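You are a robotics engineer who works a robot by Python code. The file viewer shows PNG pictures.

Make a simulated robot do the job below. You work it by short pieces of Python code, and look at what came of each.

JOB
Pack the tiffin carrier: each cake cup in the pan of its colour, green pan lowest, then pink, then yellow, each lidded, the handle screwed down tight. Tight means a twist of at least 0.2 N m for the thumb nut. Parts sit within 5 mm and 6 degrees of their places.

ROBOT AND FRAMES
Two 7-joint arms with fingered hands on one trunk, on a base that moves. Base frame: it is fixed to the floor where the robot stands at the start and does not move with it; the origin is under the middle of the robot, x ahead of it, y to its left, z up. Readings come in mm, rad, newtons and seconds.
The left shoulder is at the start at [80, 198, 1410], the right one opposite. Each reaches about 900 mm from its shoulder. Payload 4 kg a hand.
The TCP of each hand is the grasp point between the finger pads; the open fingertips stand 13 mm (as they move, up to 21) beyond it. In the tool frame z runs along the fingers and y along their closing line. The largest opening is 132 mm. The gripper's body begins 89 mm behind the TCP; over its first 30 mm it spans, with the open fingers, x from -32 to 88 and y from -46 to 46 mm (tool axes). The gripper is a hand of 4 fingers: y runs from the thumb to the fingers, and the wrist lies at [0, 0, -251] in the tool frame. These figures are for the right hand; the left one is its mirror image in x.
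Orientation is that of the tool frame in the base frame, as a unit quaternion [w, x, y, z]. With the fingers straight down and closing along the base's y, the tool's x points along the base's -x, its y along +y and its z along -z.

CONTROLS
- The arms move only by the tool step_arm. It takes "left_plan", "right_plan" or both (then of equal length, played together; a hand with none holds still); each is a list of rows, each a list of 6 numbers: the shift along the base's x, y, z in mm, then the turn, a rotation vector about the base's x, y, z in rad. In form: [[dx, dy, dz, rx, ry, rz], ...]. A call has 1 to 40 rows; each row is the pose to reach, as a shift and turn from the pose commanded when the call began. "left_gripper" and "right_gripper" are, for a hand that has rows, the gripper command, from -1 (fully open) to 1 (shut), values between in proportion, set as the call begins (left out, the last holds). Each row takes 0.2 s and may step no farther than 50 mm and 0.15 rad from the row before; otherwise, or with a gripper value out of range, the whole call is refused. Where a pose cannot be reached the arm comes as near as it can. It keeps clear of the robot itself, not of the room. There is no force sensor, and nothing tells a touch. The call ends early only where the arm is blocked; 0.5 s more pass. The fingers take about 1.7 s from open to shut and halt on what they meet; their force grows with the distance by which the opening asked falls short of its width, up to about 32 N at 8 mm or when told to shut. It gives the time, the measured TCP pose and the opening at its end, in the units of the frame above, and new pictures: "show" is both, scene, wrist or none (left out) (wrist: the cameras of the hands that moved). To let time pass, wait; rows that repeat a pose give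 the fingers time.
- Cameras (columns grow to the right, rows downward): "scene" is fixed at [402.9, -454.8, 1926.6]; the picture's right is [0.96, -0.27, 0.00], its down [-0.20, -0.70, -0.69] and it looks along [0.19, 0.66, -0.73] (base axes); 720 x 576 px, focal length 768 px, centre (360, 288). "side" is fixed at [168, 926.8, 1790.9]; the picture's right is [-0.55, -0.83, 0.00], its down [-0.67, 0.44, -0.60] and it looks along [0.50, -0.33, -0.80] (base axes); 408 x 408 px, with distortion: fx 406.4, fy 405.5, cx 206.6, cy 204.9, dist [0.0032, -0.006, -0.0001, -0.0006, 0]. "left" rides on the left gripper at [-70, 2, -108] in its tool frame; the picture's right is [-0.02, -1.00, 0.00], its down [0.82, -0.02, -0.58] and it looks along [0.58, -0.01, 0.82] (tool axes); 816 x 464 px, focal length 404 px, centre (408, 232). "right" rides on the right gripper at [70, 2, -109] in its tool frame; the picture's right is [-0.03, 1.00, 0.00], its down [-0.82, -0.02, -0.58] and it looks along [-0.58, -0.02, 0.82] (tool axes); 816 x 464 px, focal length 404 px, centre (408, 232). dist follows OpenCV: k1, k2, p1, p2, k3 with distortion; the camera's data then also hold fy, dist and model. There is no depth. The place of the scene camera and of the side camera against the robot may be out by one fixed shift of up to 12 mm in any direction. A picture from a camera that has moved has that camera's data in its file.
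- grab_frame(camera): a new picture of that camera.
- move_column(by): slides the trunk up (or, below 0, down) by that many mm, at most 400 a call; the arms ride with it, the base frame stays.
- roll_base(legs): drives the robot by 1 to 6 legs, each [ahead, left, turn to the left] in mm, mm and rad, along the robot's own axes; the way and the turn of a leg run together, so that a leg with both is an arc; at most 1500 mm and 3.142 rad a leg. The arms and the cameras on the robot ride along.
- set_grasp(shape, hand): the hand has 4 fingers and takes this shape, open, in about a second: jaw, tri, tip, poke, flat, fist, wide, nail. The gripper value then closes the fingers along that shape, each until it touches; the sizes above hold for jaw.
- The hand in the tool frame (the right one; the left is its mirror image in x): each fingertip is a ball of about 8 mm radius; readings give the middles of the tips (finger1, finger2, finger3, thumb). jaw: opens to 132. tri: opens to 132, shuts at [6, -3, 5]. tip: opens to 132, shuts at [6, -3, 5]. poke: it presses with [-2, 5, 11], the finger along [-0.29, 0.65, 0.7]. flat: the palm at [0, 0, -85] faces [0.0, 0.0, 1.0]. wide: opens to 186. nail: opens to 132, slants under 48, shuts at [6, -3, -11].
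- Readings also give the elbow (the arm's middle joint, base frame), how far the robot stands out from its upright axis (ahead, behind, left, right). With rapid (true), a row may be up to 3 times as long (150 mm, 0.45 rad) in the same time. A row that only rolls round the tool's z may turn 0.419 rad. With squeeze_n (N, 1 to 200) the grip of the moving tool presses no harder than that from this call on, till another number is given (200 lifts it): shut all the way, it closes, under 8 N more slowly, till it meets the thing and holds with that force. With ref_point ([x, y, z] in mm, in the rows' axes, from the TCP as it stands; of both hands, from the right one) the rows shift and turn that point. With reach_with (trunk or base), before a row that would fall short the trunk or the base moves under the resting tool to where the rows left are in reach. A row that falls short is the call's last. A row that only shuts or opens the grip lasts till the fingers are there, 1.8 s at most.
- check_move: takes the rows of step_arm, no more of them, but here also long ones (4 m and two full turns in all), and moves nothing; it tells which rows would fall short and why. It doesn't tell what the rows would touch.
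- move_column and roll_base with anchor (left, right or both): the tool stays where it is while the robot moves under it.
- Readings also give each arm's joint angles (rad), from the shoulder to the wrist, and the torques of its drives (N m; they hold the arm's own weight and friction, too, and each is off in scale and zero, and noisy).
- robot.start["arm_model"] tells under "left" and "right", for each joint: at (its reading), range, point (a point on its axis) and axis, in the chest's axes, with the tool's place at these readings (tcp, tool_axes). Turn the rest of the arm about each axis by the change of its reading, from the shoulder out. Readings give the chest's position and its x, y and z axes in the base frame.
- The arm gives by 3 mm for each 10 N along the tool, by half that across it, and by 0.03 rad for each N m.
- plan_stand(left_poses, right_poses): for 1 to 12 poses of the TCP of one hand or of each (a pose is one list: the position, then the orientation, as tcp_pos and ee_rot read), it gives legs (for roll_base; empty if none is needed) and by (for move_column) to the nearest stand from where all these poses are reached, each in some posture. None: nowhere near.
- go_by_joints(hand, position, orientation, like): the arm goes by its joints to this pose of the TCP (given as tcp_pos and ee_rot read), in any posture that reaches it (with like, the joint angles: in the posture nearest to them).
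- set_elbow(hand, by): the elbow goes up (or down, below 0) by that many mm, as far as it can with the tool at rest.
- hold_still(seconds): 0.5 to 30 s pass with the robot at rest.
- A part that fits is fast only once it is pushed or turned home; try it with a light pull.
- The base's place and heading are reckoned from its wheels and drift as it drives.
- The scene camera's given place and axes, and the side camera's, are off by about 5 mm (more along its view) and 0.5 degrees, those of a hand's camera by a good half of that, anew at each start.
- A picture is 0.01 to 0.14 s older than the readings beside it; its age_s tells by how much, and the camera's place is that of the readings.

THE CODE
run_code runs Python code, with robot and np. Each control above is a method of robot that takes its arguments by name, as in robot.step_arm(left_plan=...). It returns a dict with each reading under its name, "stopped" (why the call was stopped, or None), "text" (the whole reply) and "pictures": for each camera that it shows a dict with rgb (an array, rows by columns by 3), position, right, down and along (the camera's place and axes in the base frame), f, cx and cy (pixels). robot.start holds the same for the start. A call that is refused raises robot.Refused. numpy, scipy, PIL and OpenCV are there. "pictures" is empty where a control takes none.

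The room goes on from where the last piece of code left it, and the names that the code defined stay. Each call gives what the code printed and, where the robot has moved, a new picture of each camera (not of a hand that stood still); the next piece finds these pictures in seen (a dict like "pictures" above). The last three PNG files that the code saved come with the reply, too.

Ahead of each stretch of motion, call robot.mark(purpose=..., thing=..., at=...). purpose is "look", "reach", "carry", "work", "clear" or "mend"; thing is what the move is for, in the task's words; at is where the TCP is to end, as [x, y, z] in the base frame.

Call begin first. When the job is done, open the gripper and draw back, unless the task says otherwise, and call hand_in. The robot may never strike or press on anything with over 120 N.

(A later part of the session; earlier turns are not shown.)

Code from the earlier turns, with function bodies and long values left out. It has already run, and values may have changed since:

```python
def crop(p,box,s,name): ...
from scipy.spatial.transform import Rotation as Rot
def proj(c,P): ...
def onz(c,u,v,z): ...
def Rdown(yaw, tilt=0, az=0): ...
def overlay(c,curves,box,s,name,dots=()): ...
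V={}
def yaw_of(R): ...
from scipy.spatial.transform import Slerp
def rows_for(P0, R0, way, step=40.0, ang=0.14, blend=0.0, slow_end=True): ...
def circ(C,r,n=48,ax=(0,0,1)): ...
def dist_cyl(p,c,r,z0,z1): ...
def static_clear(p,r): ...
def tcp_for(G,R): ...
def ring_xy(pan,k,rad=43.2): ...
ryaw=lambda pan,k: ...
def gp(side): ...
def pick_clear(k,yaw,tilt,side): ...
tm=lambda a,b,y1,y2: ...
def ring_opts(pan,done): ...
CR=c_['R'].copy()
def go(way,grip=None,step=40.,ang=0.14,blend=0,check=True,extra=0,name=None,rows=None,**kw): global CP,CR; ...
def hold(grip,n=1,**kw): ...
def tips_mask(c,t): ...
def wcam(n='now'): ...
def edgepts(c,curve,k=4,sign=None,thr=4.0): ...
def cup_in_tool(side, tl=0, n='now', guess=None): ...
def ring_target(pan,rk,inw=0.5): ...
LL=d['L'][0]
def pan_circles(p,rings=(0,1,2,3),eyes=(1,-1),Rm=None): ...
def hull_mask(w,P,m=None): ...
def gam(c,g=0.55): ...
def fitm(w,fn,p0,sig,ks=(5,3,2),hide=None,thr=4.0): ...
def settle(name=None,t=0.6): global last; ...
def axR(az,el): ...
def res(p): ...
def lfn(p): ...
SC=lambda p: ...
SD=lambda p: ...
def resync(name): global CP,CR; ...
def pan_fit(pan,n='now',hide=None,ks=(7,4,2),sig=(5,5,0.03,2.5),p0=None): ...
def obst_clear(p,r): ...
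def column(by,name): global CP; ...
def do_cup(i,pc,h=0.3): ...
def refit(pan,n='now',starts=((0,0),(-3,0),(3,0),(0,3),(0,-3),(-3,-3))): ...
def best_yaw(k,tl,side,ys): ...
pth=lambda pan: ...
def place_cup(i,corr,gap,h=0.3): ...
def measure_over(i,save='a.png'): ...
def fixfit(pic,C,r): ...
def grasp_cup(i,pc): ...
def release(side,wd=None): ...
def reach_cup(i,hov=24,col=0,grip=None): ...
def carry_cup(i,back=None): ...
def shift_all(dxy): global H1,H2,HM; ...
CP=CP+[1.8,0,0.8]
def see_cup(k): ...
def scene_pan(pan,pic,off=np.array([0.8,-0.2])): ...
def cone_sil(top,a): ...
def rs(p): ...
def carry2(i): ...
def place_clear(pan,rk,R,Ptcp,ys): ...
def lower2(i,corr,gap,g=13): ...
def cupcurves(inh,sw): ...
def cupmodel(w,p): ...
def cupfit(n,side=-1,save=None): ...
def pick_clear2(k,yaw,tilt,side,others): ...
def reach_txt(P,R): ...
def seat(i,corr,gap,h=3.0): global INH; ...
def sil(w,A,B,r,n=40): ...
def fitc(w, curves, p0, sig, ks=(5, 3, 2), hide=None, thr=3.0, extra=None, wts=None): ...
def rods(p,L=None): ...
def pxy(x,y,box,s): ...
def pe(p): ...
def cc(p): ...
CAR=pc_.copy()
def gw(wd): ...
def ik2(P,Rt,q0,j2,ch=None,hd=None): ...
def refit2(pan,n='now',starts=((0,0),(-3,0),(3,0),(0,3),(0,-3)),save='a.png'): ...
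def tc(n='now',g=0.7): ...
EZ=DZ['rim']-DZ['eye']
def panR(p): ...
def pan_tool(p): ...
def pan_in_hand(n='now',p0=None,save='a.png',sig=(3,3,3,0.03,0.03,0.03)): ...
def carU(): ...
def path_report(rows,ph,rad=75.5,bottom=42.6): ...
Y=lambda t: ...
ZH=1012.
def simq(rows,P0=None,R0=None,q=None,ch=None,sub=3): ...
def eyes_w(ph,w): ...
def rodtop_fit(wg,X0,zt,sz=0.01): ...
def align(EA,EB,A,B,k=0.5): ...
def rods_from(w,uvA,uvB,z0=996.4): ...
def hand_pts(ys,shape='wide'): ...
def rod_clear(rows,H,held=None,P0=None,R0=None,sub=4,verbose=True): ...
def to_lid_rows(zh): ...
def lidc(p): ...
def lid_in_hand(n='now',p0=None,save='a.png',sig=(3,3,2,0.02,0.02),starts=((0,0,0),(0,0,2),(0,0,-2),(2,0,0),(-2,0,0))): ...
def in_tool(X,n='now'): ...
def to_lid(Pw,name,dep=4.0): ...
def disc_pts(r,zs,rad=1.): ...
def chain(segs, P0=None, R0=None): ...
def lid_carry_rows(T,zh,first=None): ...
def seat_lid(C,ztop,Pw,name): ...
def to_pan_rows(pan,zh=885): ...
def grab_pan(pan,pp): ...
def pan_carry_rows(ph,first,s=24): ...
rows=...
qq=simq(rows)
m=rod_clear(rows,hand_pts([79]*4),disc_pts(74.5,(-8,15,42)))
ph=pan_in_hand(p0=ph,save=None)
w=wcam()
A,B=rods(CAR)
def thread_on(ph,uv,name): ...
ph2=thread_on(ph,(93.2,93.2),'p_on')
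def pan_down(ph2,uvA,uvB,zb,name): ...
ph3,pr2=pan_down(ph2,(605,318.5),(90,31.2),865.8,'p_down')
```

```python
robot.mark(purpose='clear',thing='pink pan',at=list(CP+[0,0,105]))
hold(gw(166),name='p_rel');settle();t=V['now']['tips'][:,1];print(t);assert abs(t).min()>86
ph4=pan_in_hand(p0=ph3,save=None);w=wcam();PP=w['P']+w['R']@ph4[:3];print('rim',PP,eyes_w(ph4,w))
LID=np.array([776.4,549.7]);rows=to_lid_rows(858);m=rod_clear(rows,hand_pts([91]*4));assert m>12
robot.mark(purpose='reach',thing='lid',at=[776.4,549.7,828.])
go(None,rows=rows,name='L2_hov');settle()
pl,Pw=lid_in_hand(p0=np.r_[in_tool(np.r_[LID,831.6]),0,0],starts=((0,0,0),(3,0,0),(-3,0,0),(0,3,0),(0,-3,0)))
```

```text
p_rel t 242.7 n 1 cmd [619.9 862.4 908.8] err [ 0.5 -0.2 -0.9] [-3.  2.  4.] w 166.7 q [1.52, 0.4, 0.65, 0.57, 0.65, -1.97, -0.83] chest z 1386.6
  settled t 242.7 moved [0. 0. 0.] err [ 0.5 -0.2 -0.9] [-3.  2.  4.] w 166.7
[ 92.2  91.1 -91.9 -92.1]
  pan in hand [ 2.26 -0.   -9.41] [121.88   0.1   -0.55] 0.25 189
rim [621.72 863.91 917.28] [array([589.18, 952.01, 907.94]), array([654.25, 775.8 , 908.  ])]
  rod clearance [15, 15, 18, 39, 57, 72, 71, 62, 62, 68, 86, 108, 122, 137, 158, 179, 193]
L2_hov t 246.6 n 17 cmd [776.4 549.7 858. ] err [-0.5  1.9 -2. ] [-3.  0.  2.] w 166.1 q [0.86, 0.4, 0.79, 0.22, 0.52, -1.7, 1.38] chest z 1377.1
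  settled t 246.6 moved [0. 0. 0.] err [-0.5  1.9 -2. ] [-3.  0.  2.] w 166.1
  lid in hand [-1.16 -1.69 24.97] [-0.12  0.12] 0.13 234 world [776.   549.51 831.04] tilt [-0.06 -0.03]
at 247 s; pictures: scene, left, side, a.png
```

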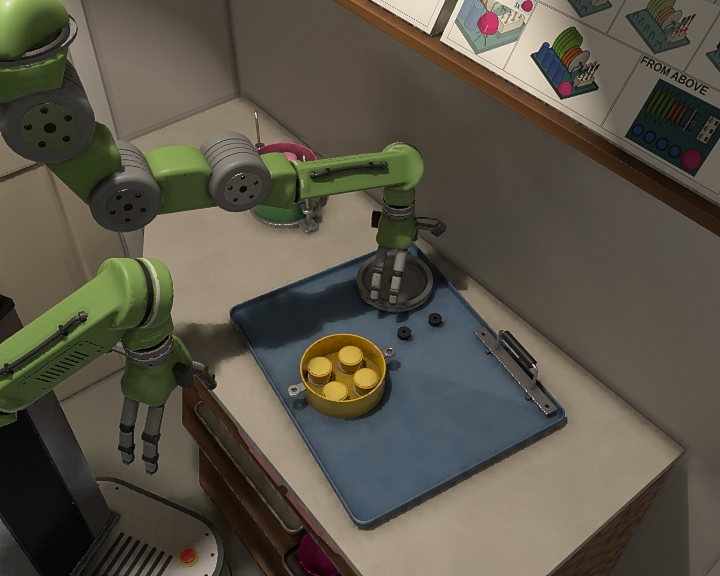

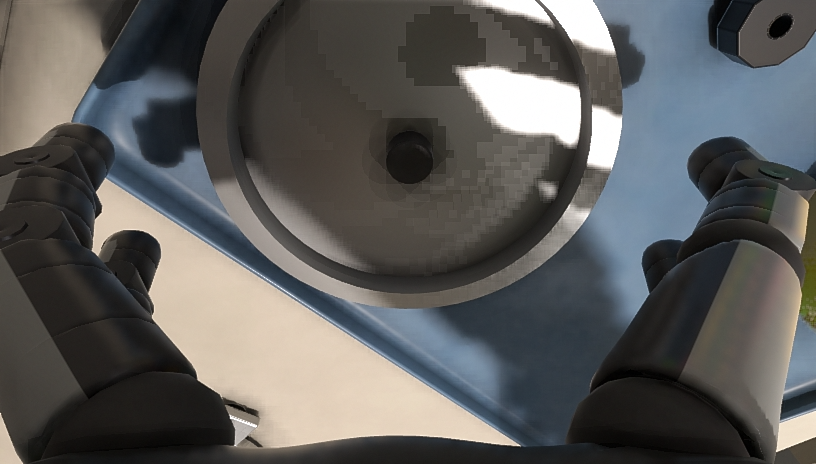

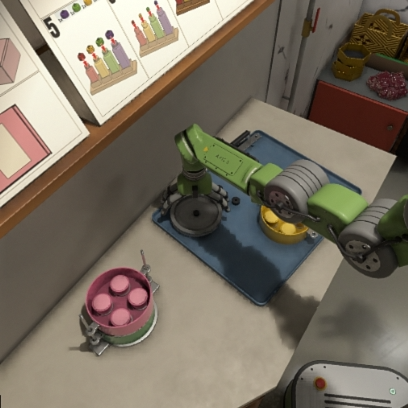

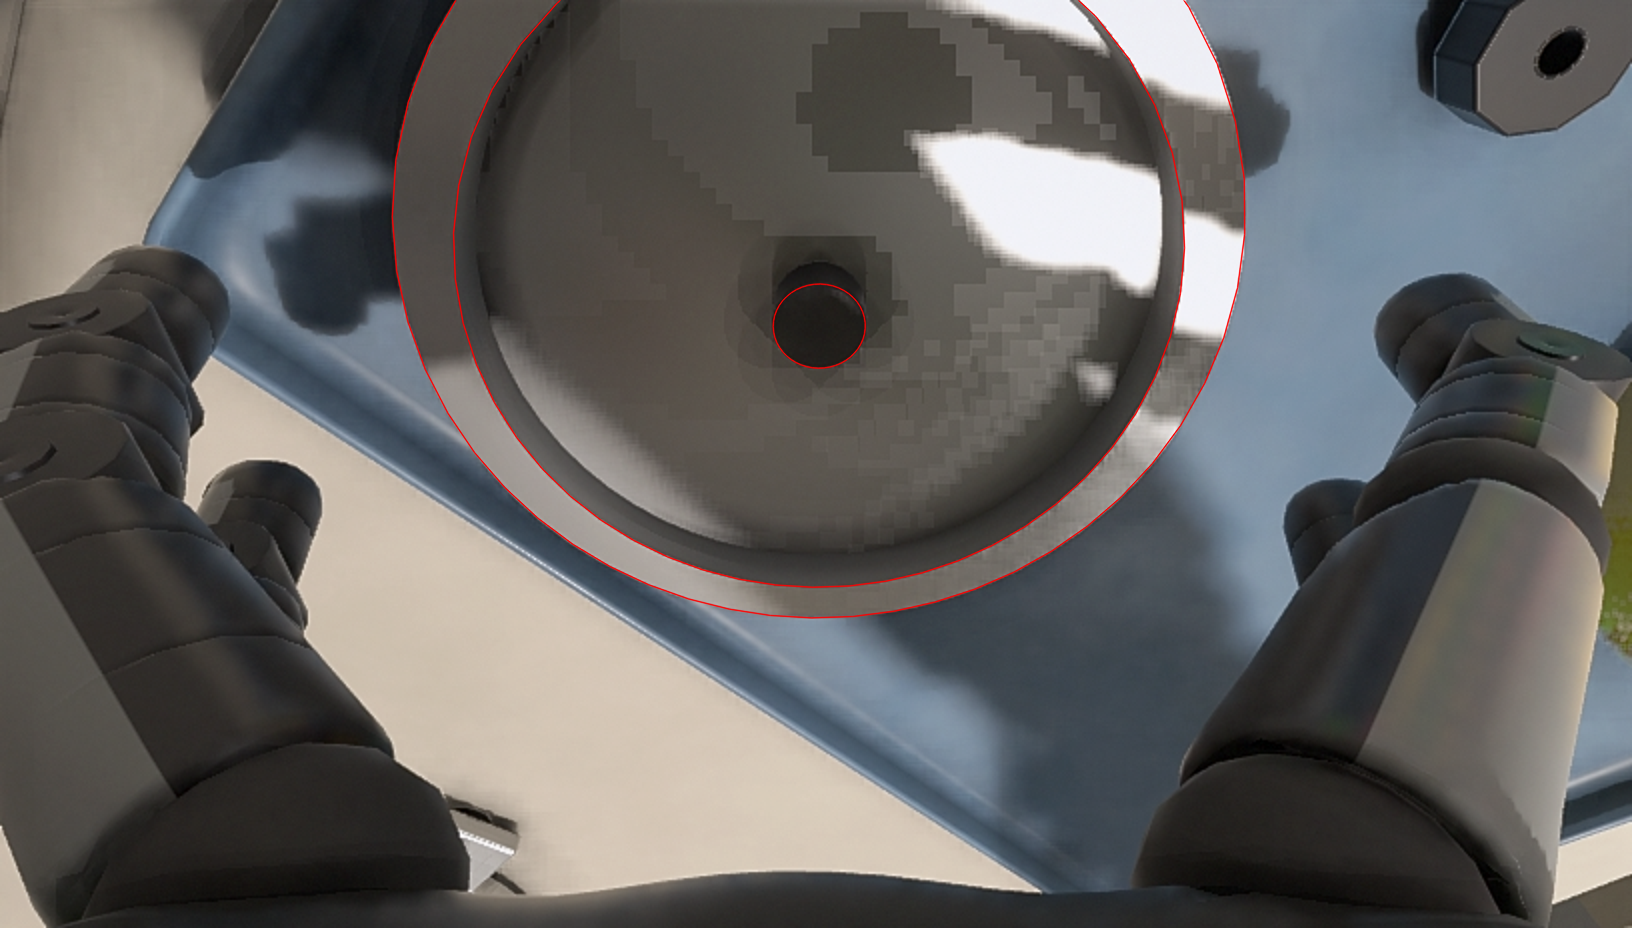

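```python
def lid_fetch(Pw,nm,C,zrim,dep=4.3,grip=None):
    pl,Pw=to_lid(Pw,nm+'_at',dep);assert -6.5<pl[2]<-2 and np.linalg.norm(pl[:2])<3
    hold(gw(132),squeeze_n=12,name=nm+'_grip');settle();print(V['now']['tips'][:,1]);pl,Pw=lid_in_hand(p0=pl,save=None);assert pl[2]<-1.8
    T=np.array(C)-(CR@pl[:3])[:2];robot.mark(purpose='carry',thing='lid',at=[float(T[0]),float(T[1]),zrim+0.5])
    rows=[[0,0,7.,0,0,0]]+lid_carry_rows(T,zrim+3+16.5+pl[2]+0.6,first=(CP+[0,0,28],CR));m=rod_clear(rows,hand_pts([79.5]*4),disc_pts(75,(-2,0,10)));assert m>=11
    go(None,rows=rows,name=nm+'_over');settle();pl,Pw=lid_in_hand(p0=pl,save=None);w=wcam()
    A,B=rods(CAR);wg=gam(w,0.8);wg.pop('sm');hide=hull_mask(wg,circ(Pw,78))
    try:
        ty=w['R'][:2,1];o=fitc(wg,lambda p:sil(wg,np.r_[A+p[0]*ty,Pw[2]-12],np.r_[A+p[0]*ty,min(Pw[2]+40,992)],2.94),[0.],[3],ks=(7,3,2),hide=hide);print('  rod A off along tool y',o,ty)
    except Exception as e: print(e)
    overlay(wg,[(c_,(255,0,0)) for X in(A,B) for c_ in sil(w,np.r_[X,zrim-10],np.r_[X,990],2.94)],(0,0,816,464),2,'a.png');return pl,Pw
CAR[:2]=[620.9,864.6]
pl,Pw=lid_fetch(Pw,'L2',(621.6,864.0),917.3)
```

```text
L2_at t 247.5 n 3 cmd [776.3 548.4 827.8] err [ 1.9  0.7 -2. ] [-5. -3.  0.] w 166.1 q [0.86, 0.47, 0.64, 0.23, 0.48, -1.6, 1.34] chest z 1373.0
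  settled t 247.5 moved [0. 0. 0.] err [ 1.9  0.7 -2. ] [-5. -3.  0.] w 166.1
  lid in hand [ 2.08 -0.9  -5.42] [-0.11  0.26] 0.13 222 world [775.88 549.52 831.2 ] tilt [-0.01 -0.04]
L2_grip t 248.7 n 1 cmd [776.3 548.4 827.8] err [2.2 0.7 0. ] [-4. -6.  2.] w 145.5 q [0.86, 0.46, 0.65, 0.24, 0.48, -1.61, 1.35] chest z 1373.0
  settled t 248.7 moved [-0.1 -0.   0. ] err [2.2 0.7 0. ] [-4. -5.  2.] w 145.5
[ 79.4  78.6 -80.4 -78.9]
  lid in hand [ 3.55 -0.39 -3.77] [0.01 0.38] 0.12 203 world [775.19 550.63 831.61] tilt [-0.01 -0.01]
  rod clearance [180, 180, 167, 149, 127, 105, 82, 60, 39, 17, 15, 16, 17, 17, 13, 13, 12, 12, 12, 12]
L2_over t 253.3 n 20 cmd [624.8 862.5 933.6] err [ 0.  -0.8 -0.7] [-1.  1.  0.] w 131.9 q [1.51, 0.38, 0.92, 0.34, 0.66, -2.0, 0.88] chest z 1367.3
  settled t 253.3 moved [0. 0. 0.] err [ 0.  -0.8 -0.7] [-1.  1.  0.] w 131.9
  lid in hand [ 3.92 -0.03 -1.38] [ 0.78 -1.56] 0.38 35 world [621.51 863.67 934.27] tilt [ 0.89 -1.52]
  rod A off along tool y (array([0.43]), 0.23, 60, [28, 32]) [0.52 0.85]
at 253 s; pictures: scene, left, side, a.png
```

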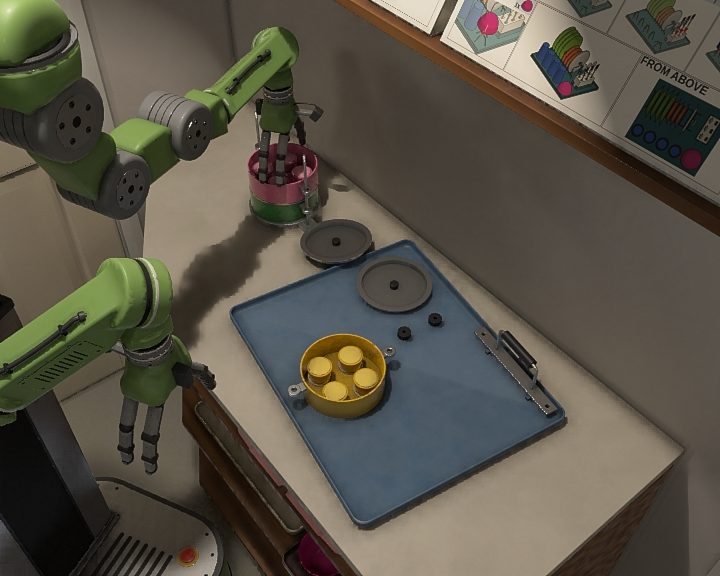

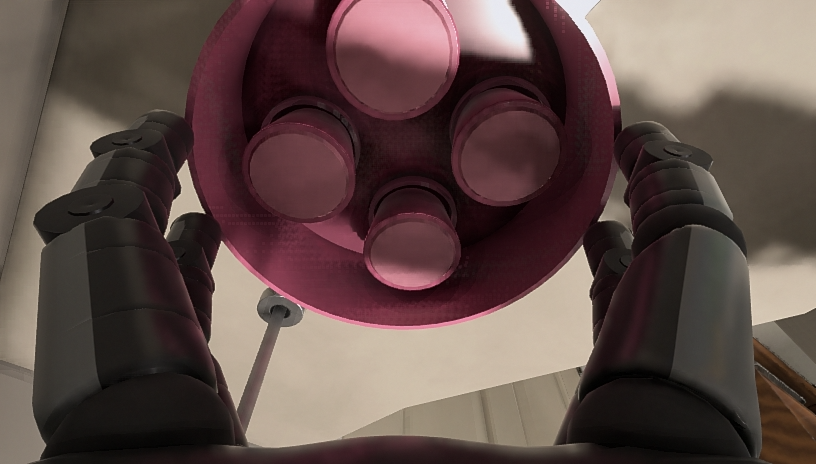

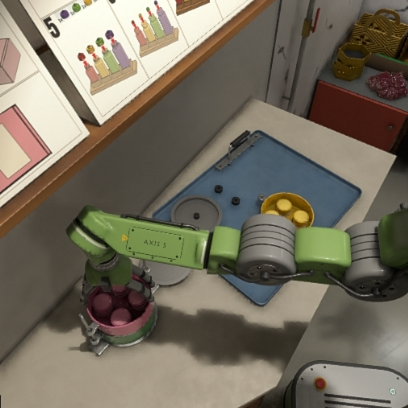

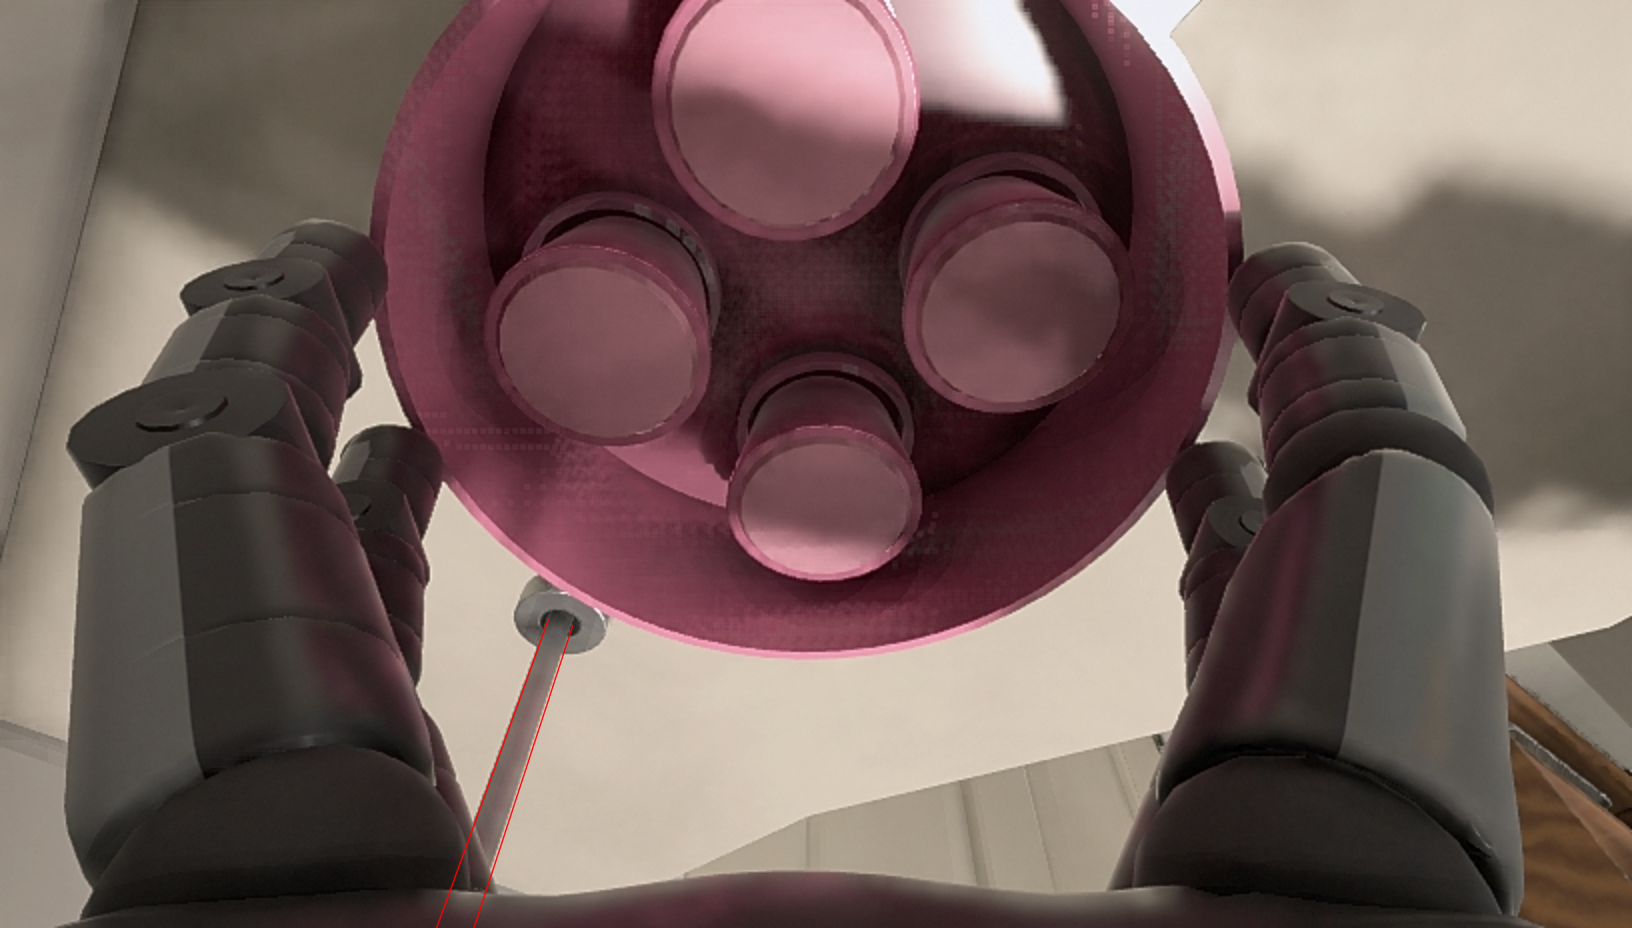

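```python
sc=SC(robot.grab_frame(camera='scene')['pictures']['scene']);sd=SD(robot.grab_frame(camera='side')['pictures']['side'])
print(V['L2_grip']['tips'],V['L1_grip']['tips'],V['now']['tips'])
sg=gam(sc,0.8);sg.pop('sm',None)
X=onz(sc,336.3,240.5,822);print(X)
def lidw(p):
    Rm=Rot.from_rotvec([p[3],p[4],0]).as_matrix();return [(p[:3],75.85,Rm),(p[:3],65.75,Rm),(p[:3]-Rm[:,2]*1.0,8.6,Rm)]
bestl=None
for tx in(0,-0.08,-0.16):
    for ty in(-0.05,0,0.05):
        o=fitm(sg,lidw,np.r_[X,tx,ty],[8,8,4,0.1,0.1],ks=(4,2,1.5),thr=2)
        if bestl is None or o[2]>bestl[2]: bestl=o
print(bestl,np.degrees(bestl[0][3:]));p=bestl[0]
cv=[(circ(c_[0],c_[1],ax=c_[2][:,2]),(255,0,0)) for c_ in lidw(p)]
overlay(sg,cv,(270,195,400,290),9,'a.png');overlay(sg,[],(270,195,400,290),9,'b.png');overlay(gam(sd,0.8),cv,(120,225,220,310),9,'c.png')
```

```text
[[-18.4  79.4   2.4]
 [ 18.5  78.6   2.6]
 [ 18.1 -80.4   2.4]
 [-18.2 -78.9   1.7]] [[-17.9  78.4   2. ]
 [ 18.2  79.    1.8]
 [ 17.9 -80.4   1.2]
 [-18.5 -80.2   0.9]] [[-18.3  72.8   5.1]
 [ 18.1  73.7   6.6]
 [ 18.  -74.2   4.9]
 [-18.1 -73.6   5.9]]
[694.54 698.71 822.  ]
(array([694.74, 701.13, 820.4 ,  -0.1 ,  -0.04]), 0.22, 222) [-5.45 -2.16]
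at 253 s; pictures: a.png, b.png, c.png
```

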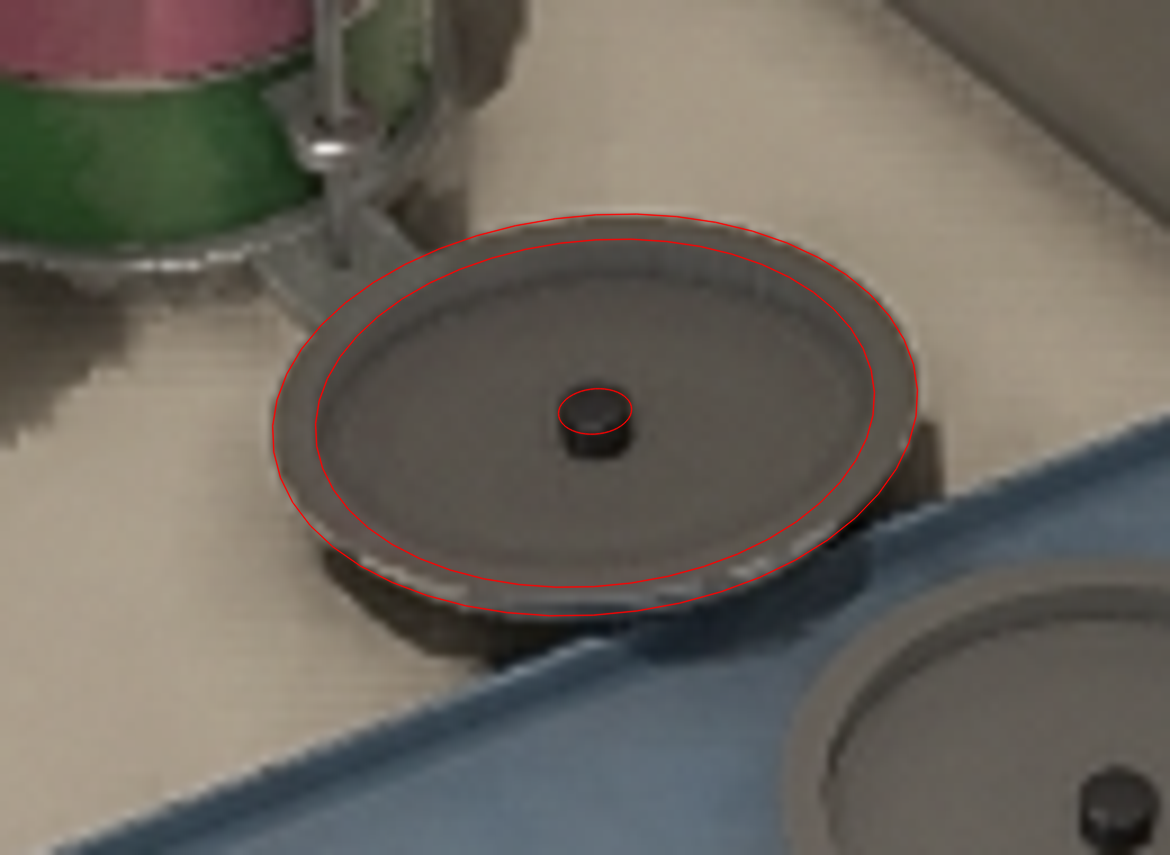

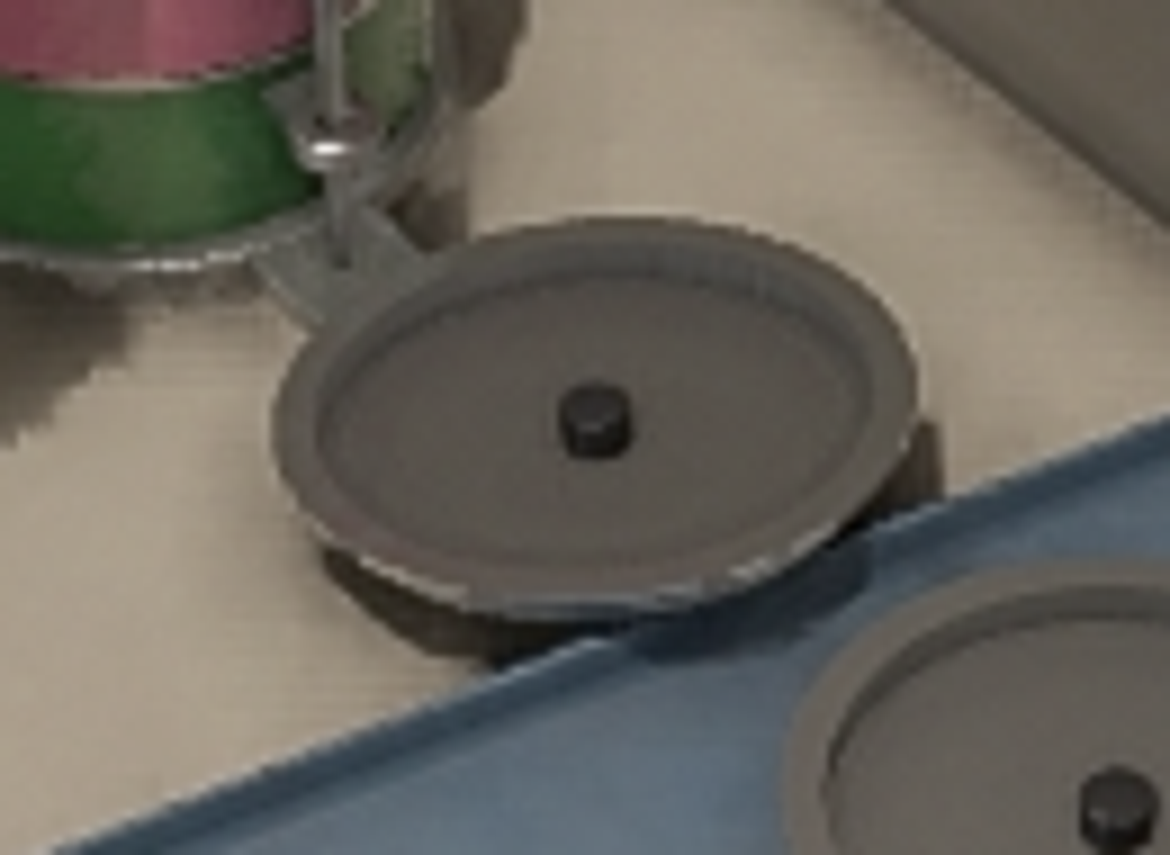

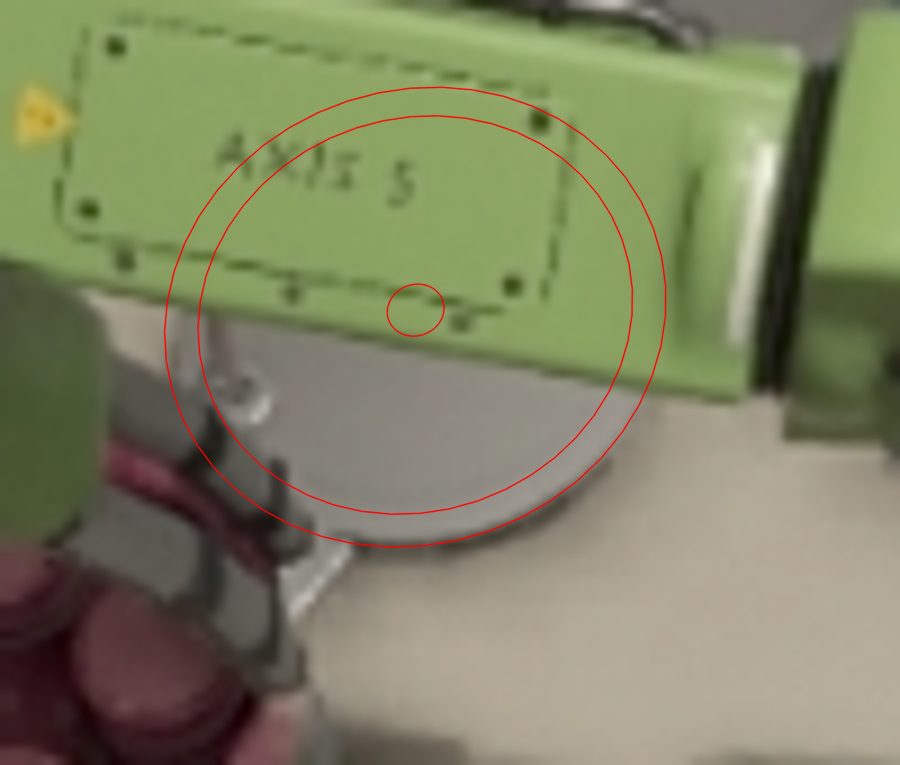

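```python
FL=p.copy()
t=tc('L1_at',0.7);pl0,_=lid_in_hand('L1_at',p0=[-0.25,-0.6,-3.4,0,0],save=None);Rm=Rot.from_rotvec([pl0[3],pl0[4],0]).as_matrix();nz=Rm[:,2]
o=fitm(t,lambda q:[(pl0[:3]+nz*q[0],q[1],Rm,(-80,80))],[10.,65.75],[3,0.3],ks=(4,2,2),thr=1.5);print('recess',o)
o2=fitm(t,lambda q:[(pl0[:3]+nz*q[0],q[1],Rm,(120,240))],[10.,8.8],[3,0.3],ks=(4,2,2),thr=1.5);print('knob foot',o2)
o3=fitm(t,lambda q:[(pl0[:3]+nz*q[0],q[1],Rm,(-90,90))],[1.,8.8],[3,0.5],ks=(4,2,2),thr=1.5);print('knob top',o3)
overlay(t,[(circ(pl0[:3]+nz*o[0][0],o[0][1],ax=nz),(255,0,0)),(circ(pl0[:3]+nz*o2[0][0],o2[0][1],ax=nz),(255,0,0)),(circ(pl0[:3]+nz*o3[0][0],o3[0][1],ax=nz),(0,255,0))],(300,140,520,370),5,'a.png')
def lid_frame(p,yaw):
    Rm=Rot.from_rotvec([p[3],p[4],0]).as_matrix();return Rm@Rdown(yaw),Rm[:,2]
def rod_clear2(rows,H,held=None,zeye=910,P0=None,R0=None):
    P0=CP if P0 is None else P0;R0=CR if R0 is None else R0;A,B=rods(CAR);prev=np.zeros(6);o=[]
    for r_ in rows:
        m=1e9
        for t in np.linspace(0,1,5)[1:]:
            rr=prev+t*(np.array(r_)-prev);R=Rot.from_rotvec(rr[3:]).as_matrix()@R0;P=P0+rr[:3]
            HH=H if held is None else np.r_[H,held];p=HH[:,:3]@R.T+P
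            for X in(A,B): m=min(m,(np.minimum(dist_cyl(p,X,3,800,CAR[5]),dist_cyl(p,X,10.7,845,zeye))-HH[:,3]).min())
            m=min(m,(dist_cyl(p,CAR[:2],76,800,zeye+8)-HH[:,3]).min())
        prev=np.array(r_);o.append(round(m))
    print('  clearance',o);return min(o)
RK,nz=lid_frame(FL,148.5);Ph=FL[:3]+nz*24-RK@gp(-1);print(Ph)
way=[(CP+[0,0,70],CR),(np.r_[CP[:2]+[6,-16],1026],CR),(np.r_[Ph[:2]+[2,4],1026],CR),(np.r_[Ph[:2]+[6,-8],960],Slerp([0,1],Rot.from_matrix([CR,RK]))(0.3).as_matrix()),(Ph+nz*25,RK),(Ph,RK)]
rows=rows_for(CP,CR,way,step=36,blend=10);rod_clear2(rows,hand_pts([25]*4,'jaw'));rod_clear2(rows[:6],hand_pts([74]*4));print(simq(rows)[::3]);print(robot.check_move(left_plan=rows)['text'][:60])
```

```text
lid in hand [-0.25 -0.63 -3.42] [-0.11 -0.1 ] 0.13 216 world [776.22 549.66 844.64] tilt [0.07 0.04]
recess (array([11.44, 65.76]), 0.39, 78)
knob foot (array([10.77,  8.93]), 0.22, 34)
knob top (array([1.33, 8.77]), 0.15, 36)
[678.16 713.32 847.76]
  clearance [8, 32, 41, 20, 17, 20, 19, 27, 30, 26, 12, 5, 5]
  clearance [7, 31, 37, 37, 43, 57]
[[ 1.51  0.38  0.97  0.32  0.69 -2.06  0.91]
 [ 1.43  0.31  1.26  0.24  0.82 -2.27  1.12]
 [ 1.24  0.15  1.43  0.23  0.83 -2.29  1.32]
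 [ 1.24  0.1   1.22  0.33  0.74 -2.04  1.18]
 [ 1.27  0.17  0.96  0.34  0.67 -1.81  1.02]]
every row is in reach
left fingertips at the last pose, as n
at 253 s; pictures: scene, side, a.png
```

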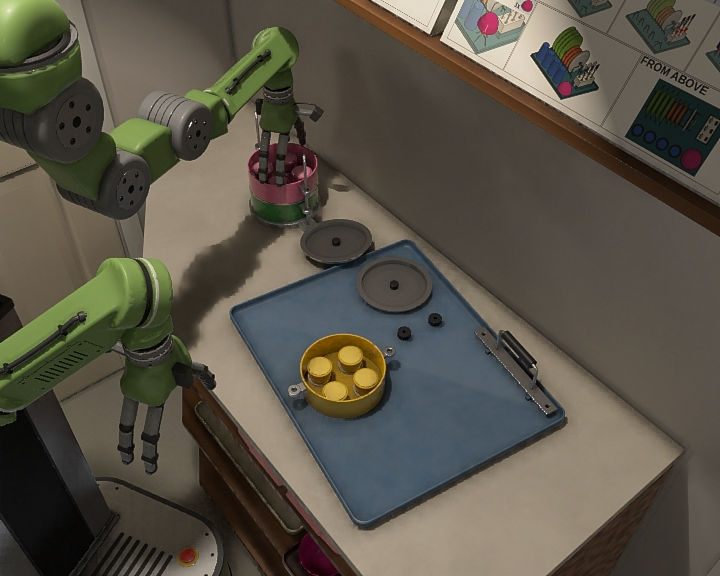

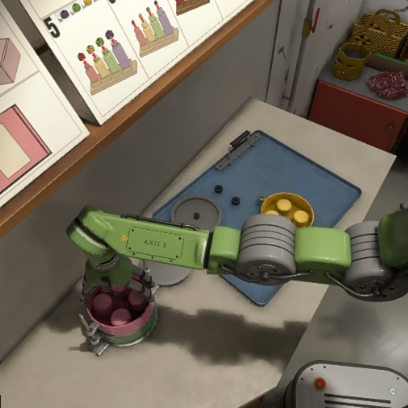

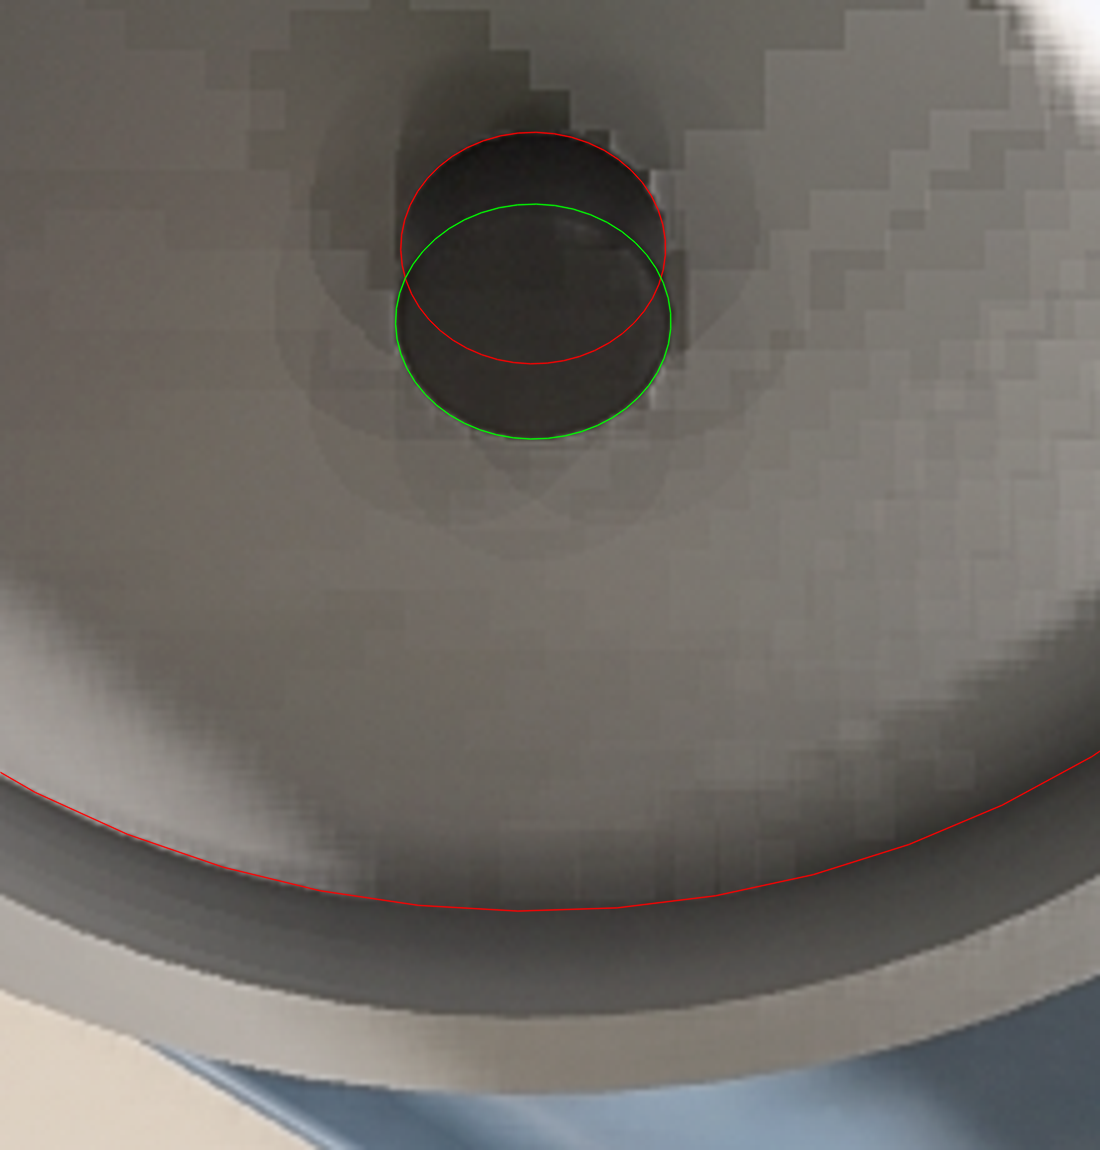

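```python
Ph=FL[:3]+nz*20-RK@gp(1);print(Ph)
way=[(CP+[0,0,70],CR),(np.r_[CP[:2]+[6,-16],1026],CR),(np.r_[Ph[:2]+[-8,22],1026],CR),(np.r_[Ph[:2]+[4,2],960],Slerp([0,1],Rot.from_matrix([CR,RK]))(0.4).as_matrix()),(Ph+nz*25,RK),(Ph,RK)]
rows=rows_for(CP,CR,way,step=36,blend=10);m=rod_clear2(rows[1:],hand_pts([27]*4,'jaw'),P0=CP);rod_clear2(rows[:6],hand_pts([74]*4));print(simq(rows)[:,1].min())
robot.mark(purpose='mend',thing='lid',at=list(FL[:3]-RK@gp(1)))
go(None,rows=rows,grip=gw(38),name='F2_hov');settle();print(V['now']['tips'])
w=wcam();nt=w['R'].T@(-nz)
pl,Pw=lid_in_hand(p0=np.r_[in_tool(FL[:3]),-nt[1],nt[0]],sig=(6,6,6,0.06,0.06),starts=((0,0,0),(4,0,0),(-4,0,0),(0,4,0),(0,-4,0),(0,0,4),(0,0,-4),(-4,0,-4),(4,0,4)))
```

```text
[709.29 694.06 846.76]
  clearance [17, 39, 18, 17, 21, 29, 42, 54, 58, 47, 42, 41]
  clearance [7, 32, 37, 35, 41, 57]
0.22204456255527377
F2_hov t 256.4 n 13 cmd [709.3 694.1 846.8] err [-1.6 -0.5 -0.3] [-2. -2.  1.] w 37.5 q [1.21, 0.26, 0.87, 0.32, 0.65, -1.77, 1.05] chest z 1366.8
  settled t 256.4 moved [0. 0. 0.] err [-1.6 -0.5 -0.3] [-2. -2.  1.] w 37.5
[[-17.9  26.3   5.2]
 [ 17.9  26.4   4.9]
 [ 18.  -27.8   4.8]
 [-17.4 -26.5   4.8]]
  lid in hand [16.27 -0.63 20.81] [ 2.18 -0.75] 0.12 175 world [694.29 699.44 824.48] tilt [ 1.78 -7.77]
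at 256 s; pictures: scene, left, side, a.png
```

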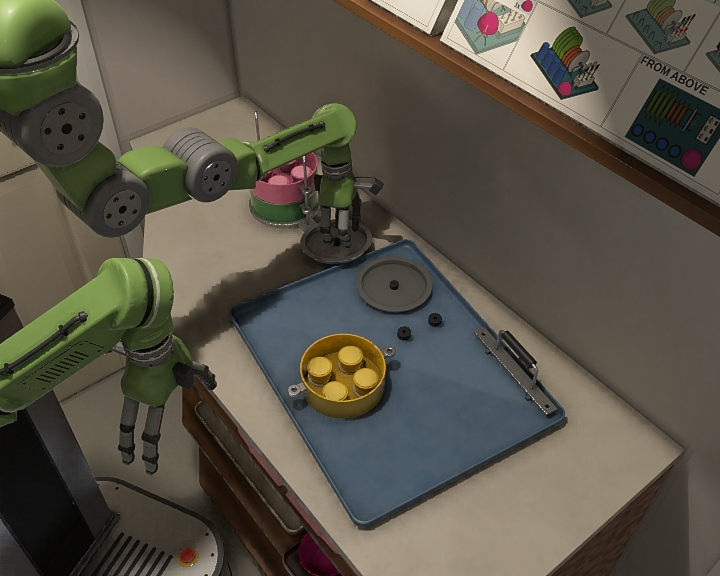

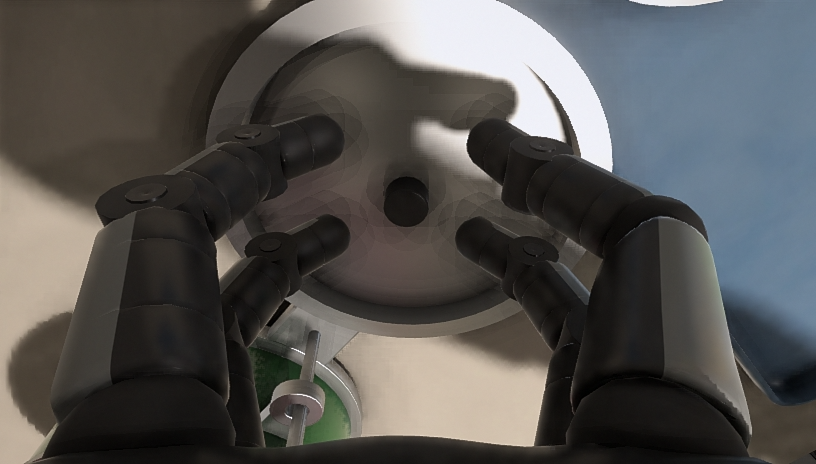

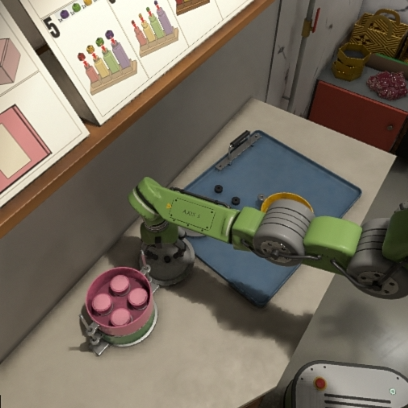

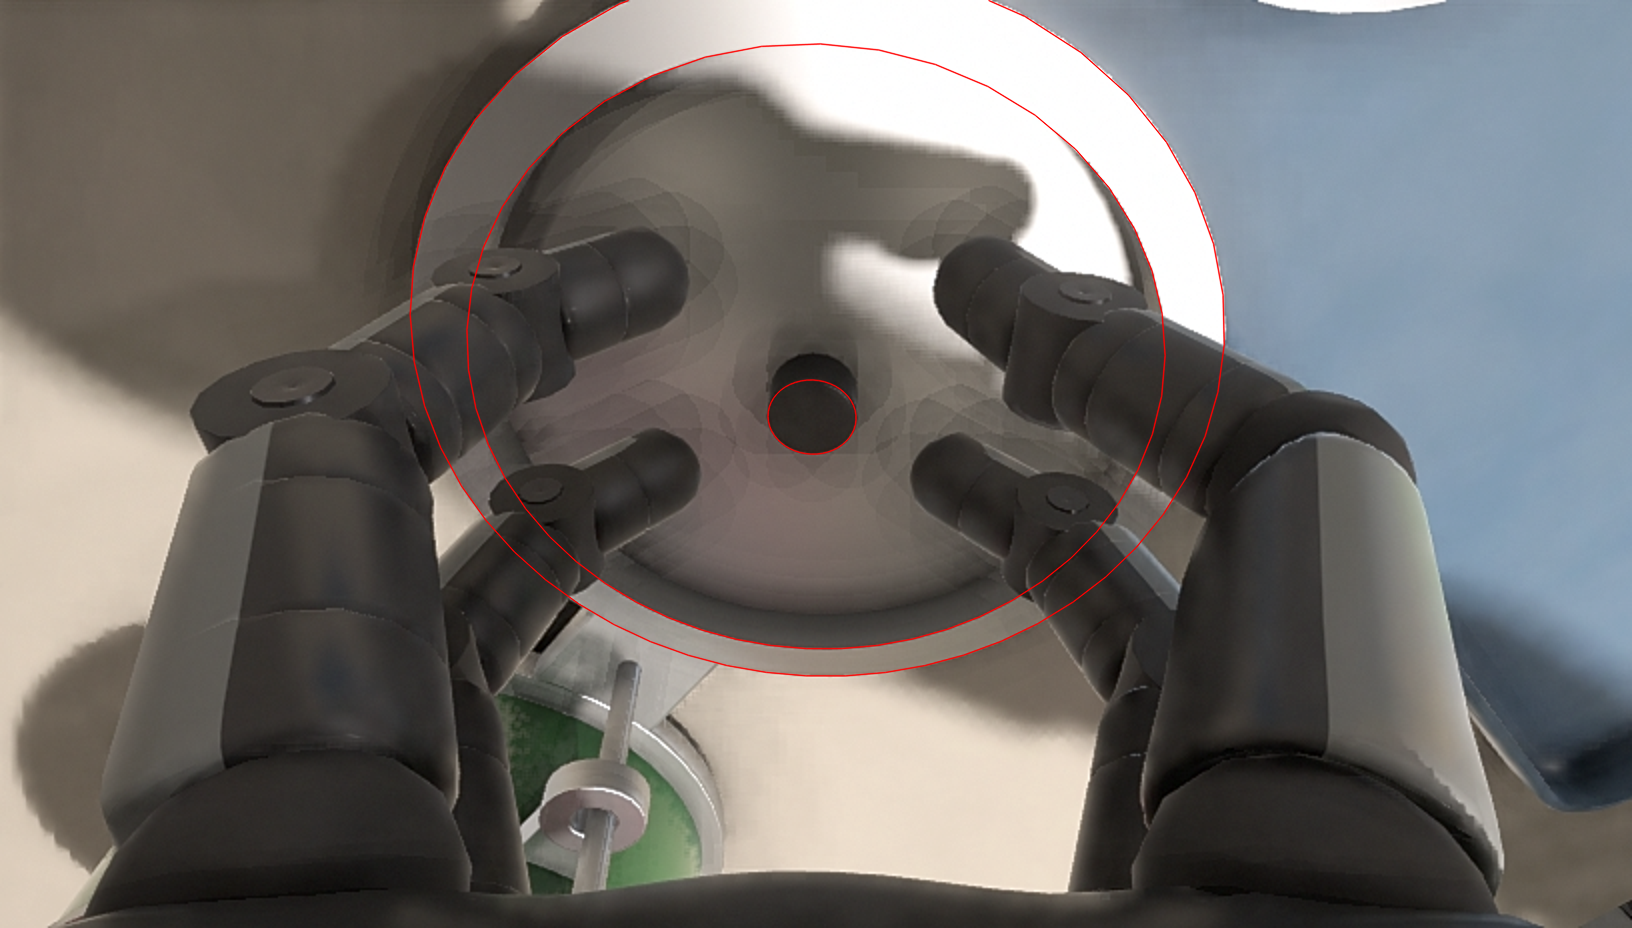

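```python
KZ=2.6   # lid top in the tool frame at the pinch
def lid_normal(pl,n='now'): w=wcam(n);return w['R']@Rot.from_rotvec([pl[3],pl[4],0]).as_matrix()[:,2]
def to_knob(pl,Pw,name,side=1,level=False):
    nd=lid_normal(pl) if not level else np.array([0,0,-1.]);ax=np.cross(CR[:,2],nd);R=Rot.from_rotvec(ax).as_matrix()@CR;err=V['now']['P0']-CP
    T=Pw-R@np.array([18.2*side,0,KZ])-0.5*err
    go([(T-8*nd,R),(T,R)],step=12,name=name);settle();w=wcam();nt=w['R'].T@nd
    return lid_in_hand(p0=np.r_[in_tool(Pw),-nt[1],nt[0]])
pl,Pw=to_knob(pl,Pw,'F2_at')
```

```text
F2_at t 257.2 n 3 cmd [710.5 690.6 829. ] err [ 0.5 -0.5  0.4] [1. 5. 4.] w 37.5 q [1.22, 0.35, 0.76, 0.28, 0.66, -1.73, 1.02] chest z 1366.8
  settled t 257.2 moved [0. 0. 0.] err [ 0.5 -0.5  0.4] [1. 5. 4.] w 37.5
  lid in hand [18.34 -0.49  4.07] [-0.12 -0.09] 0.13 175 world [695.27 698.62 823.72] tilt [ 1.65 -7.66]
at 257 s; pictures: scene, left, side, a.png
```

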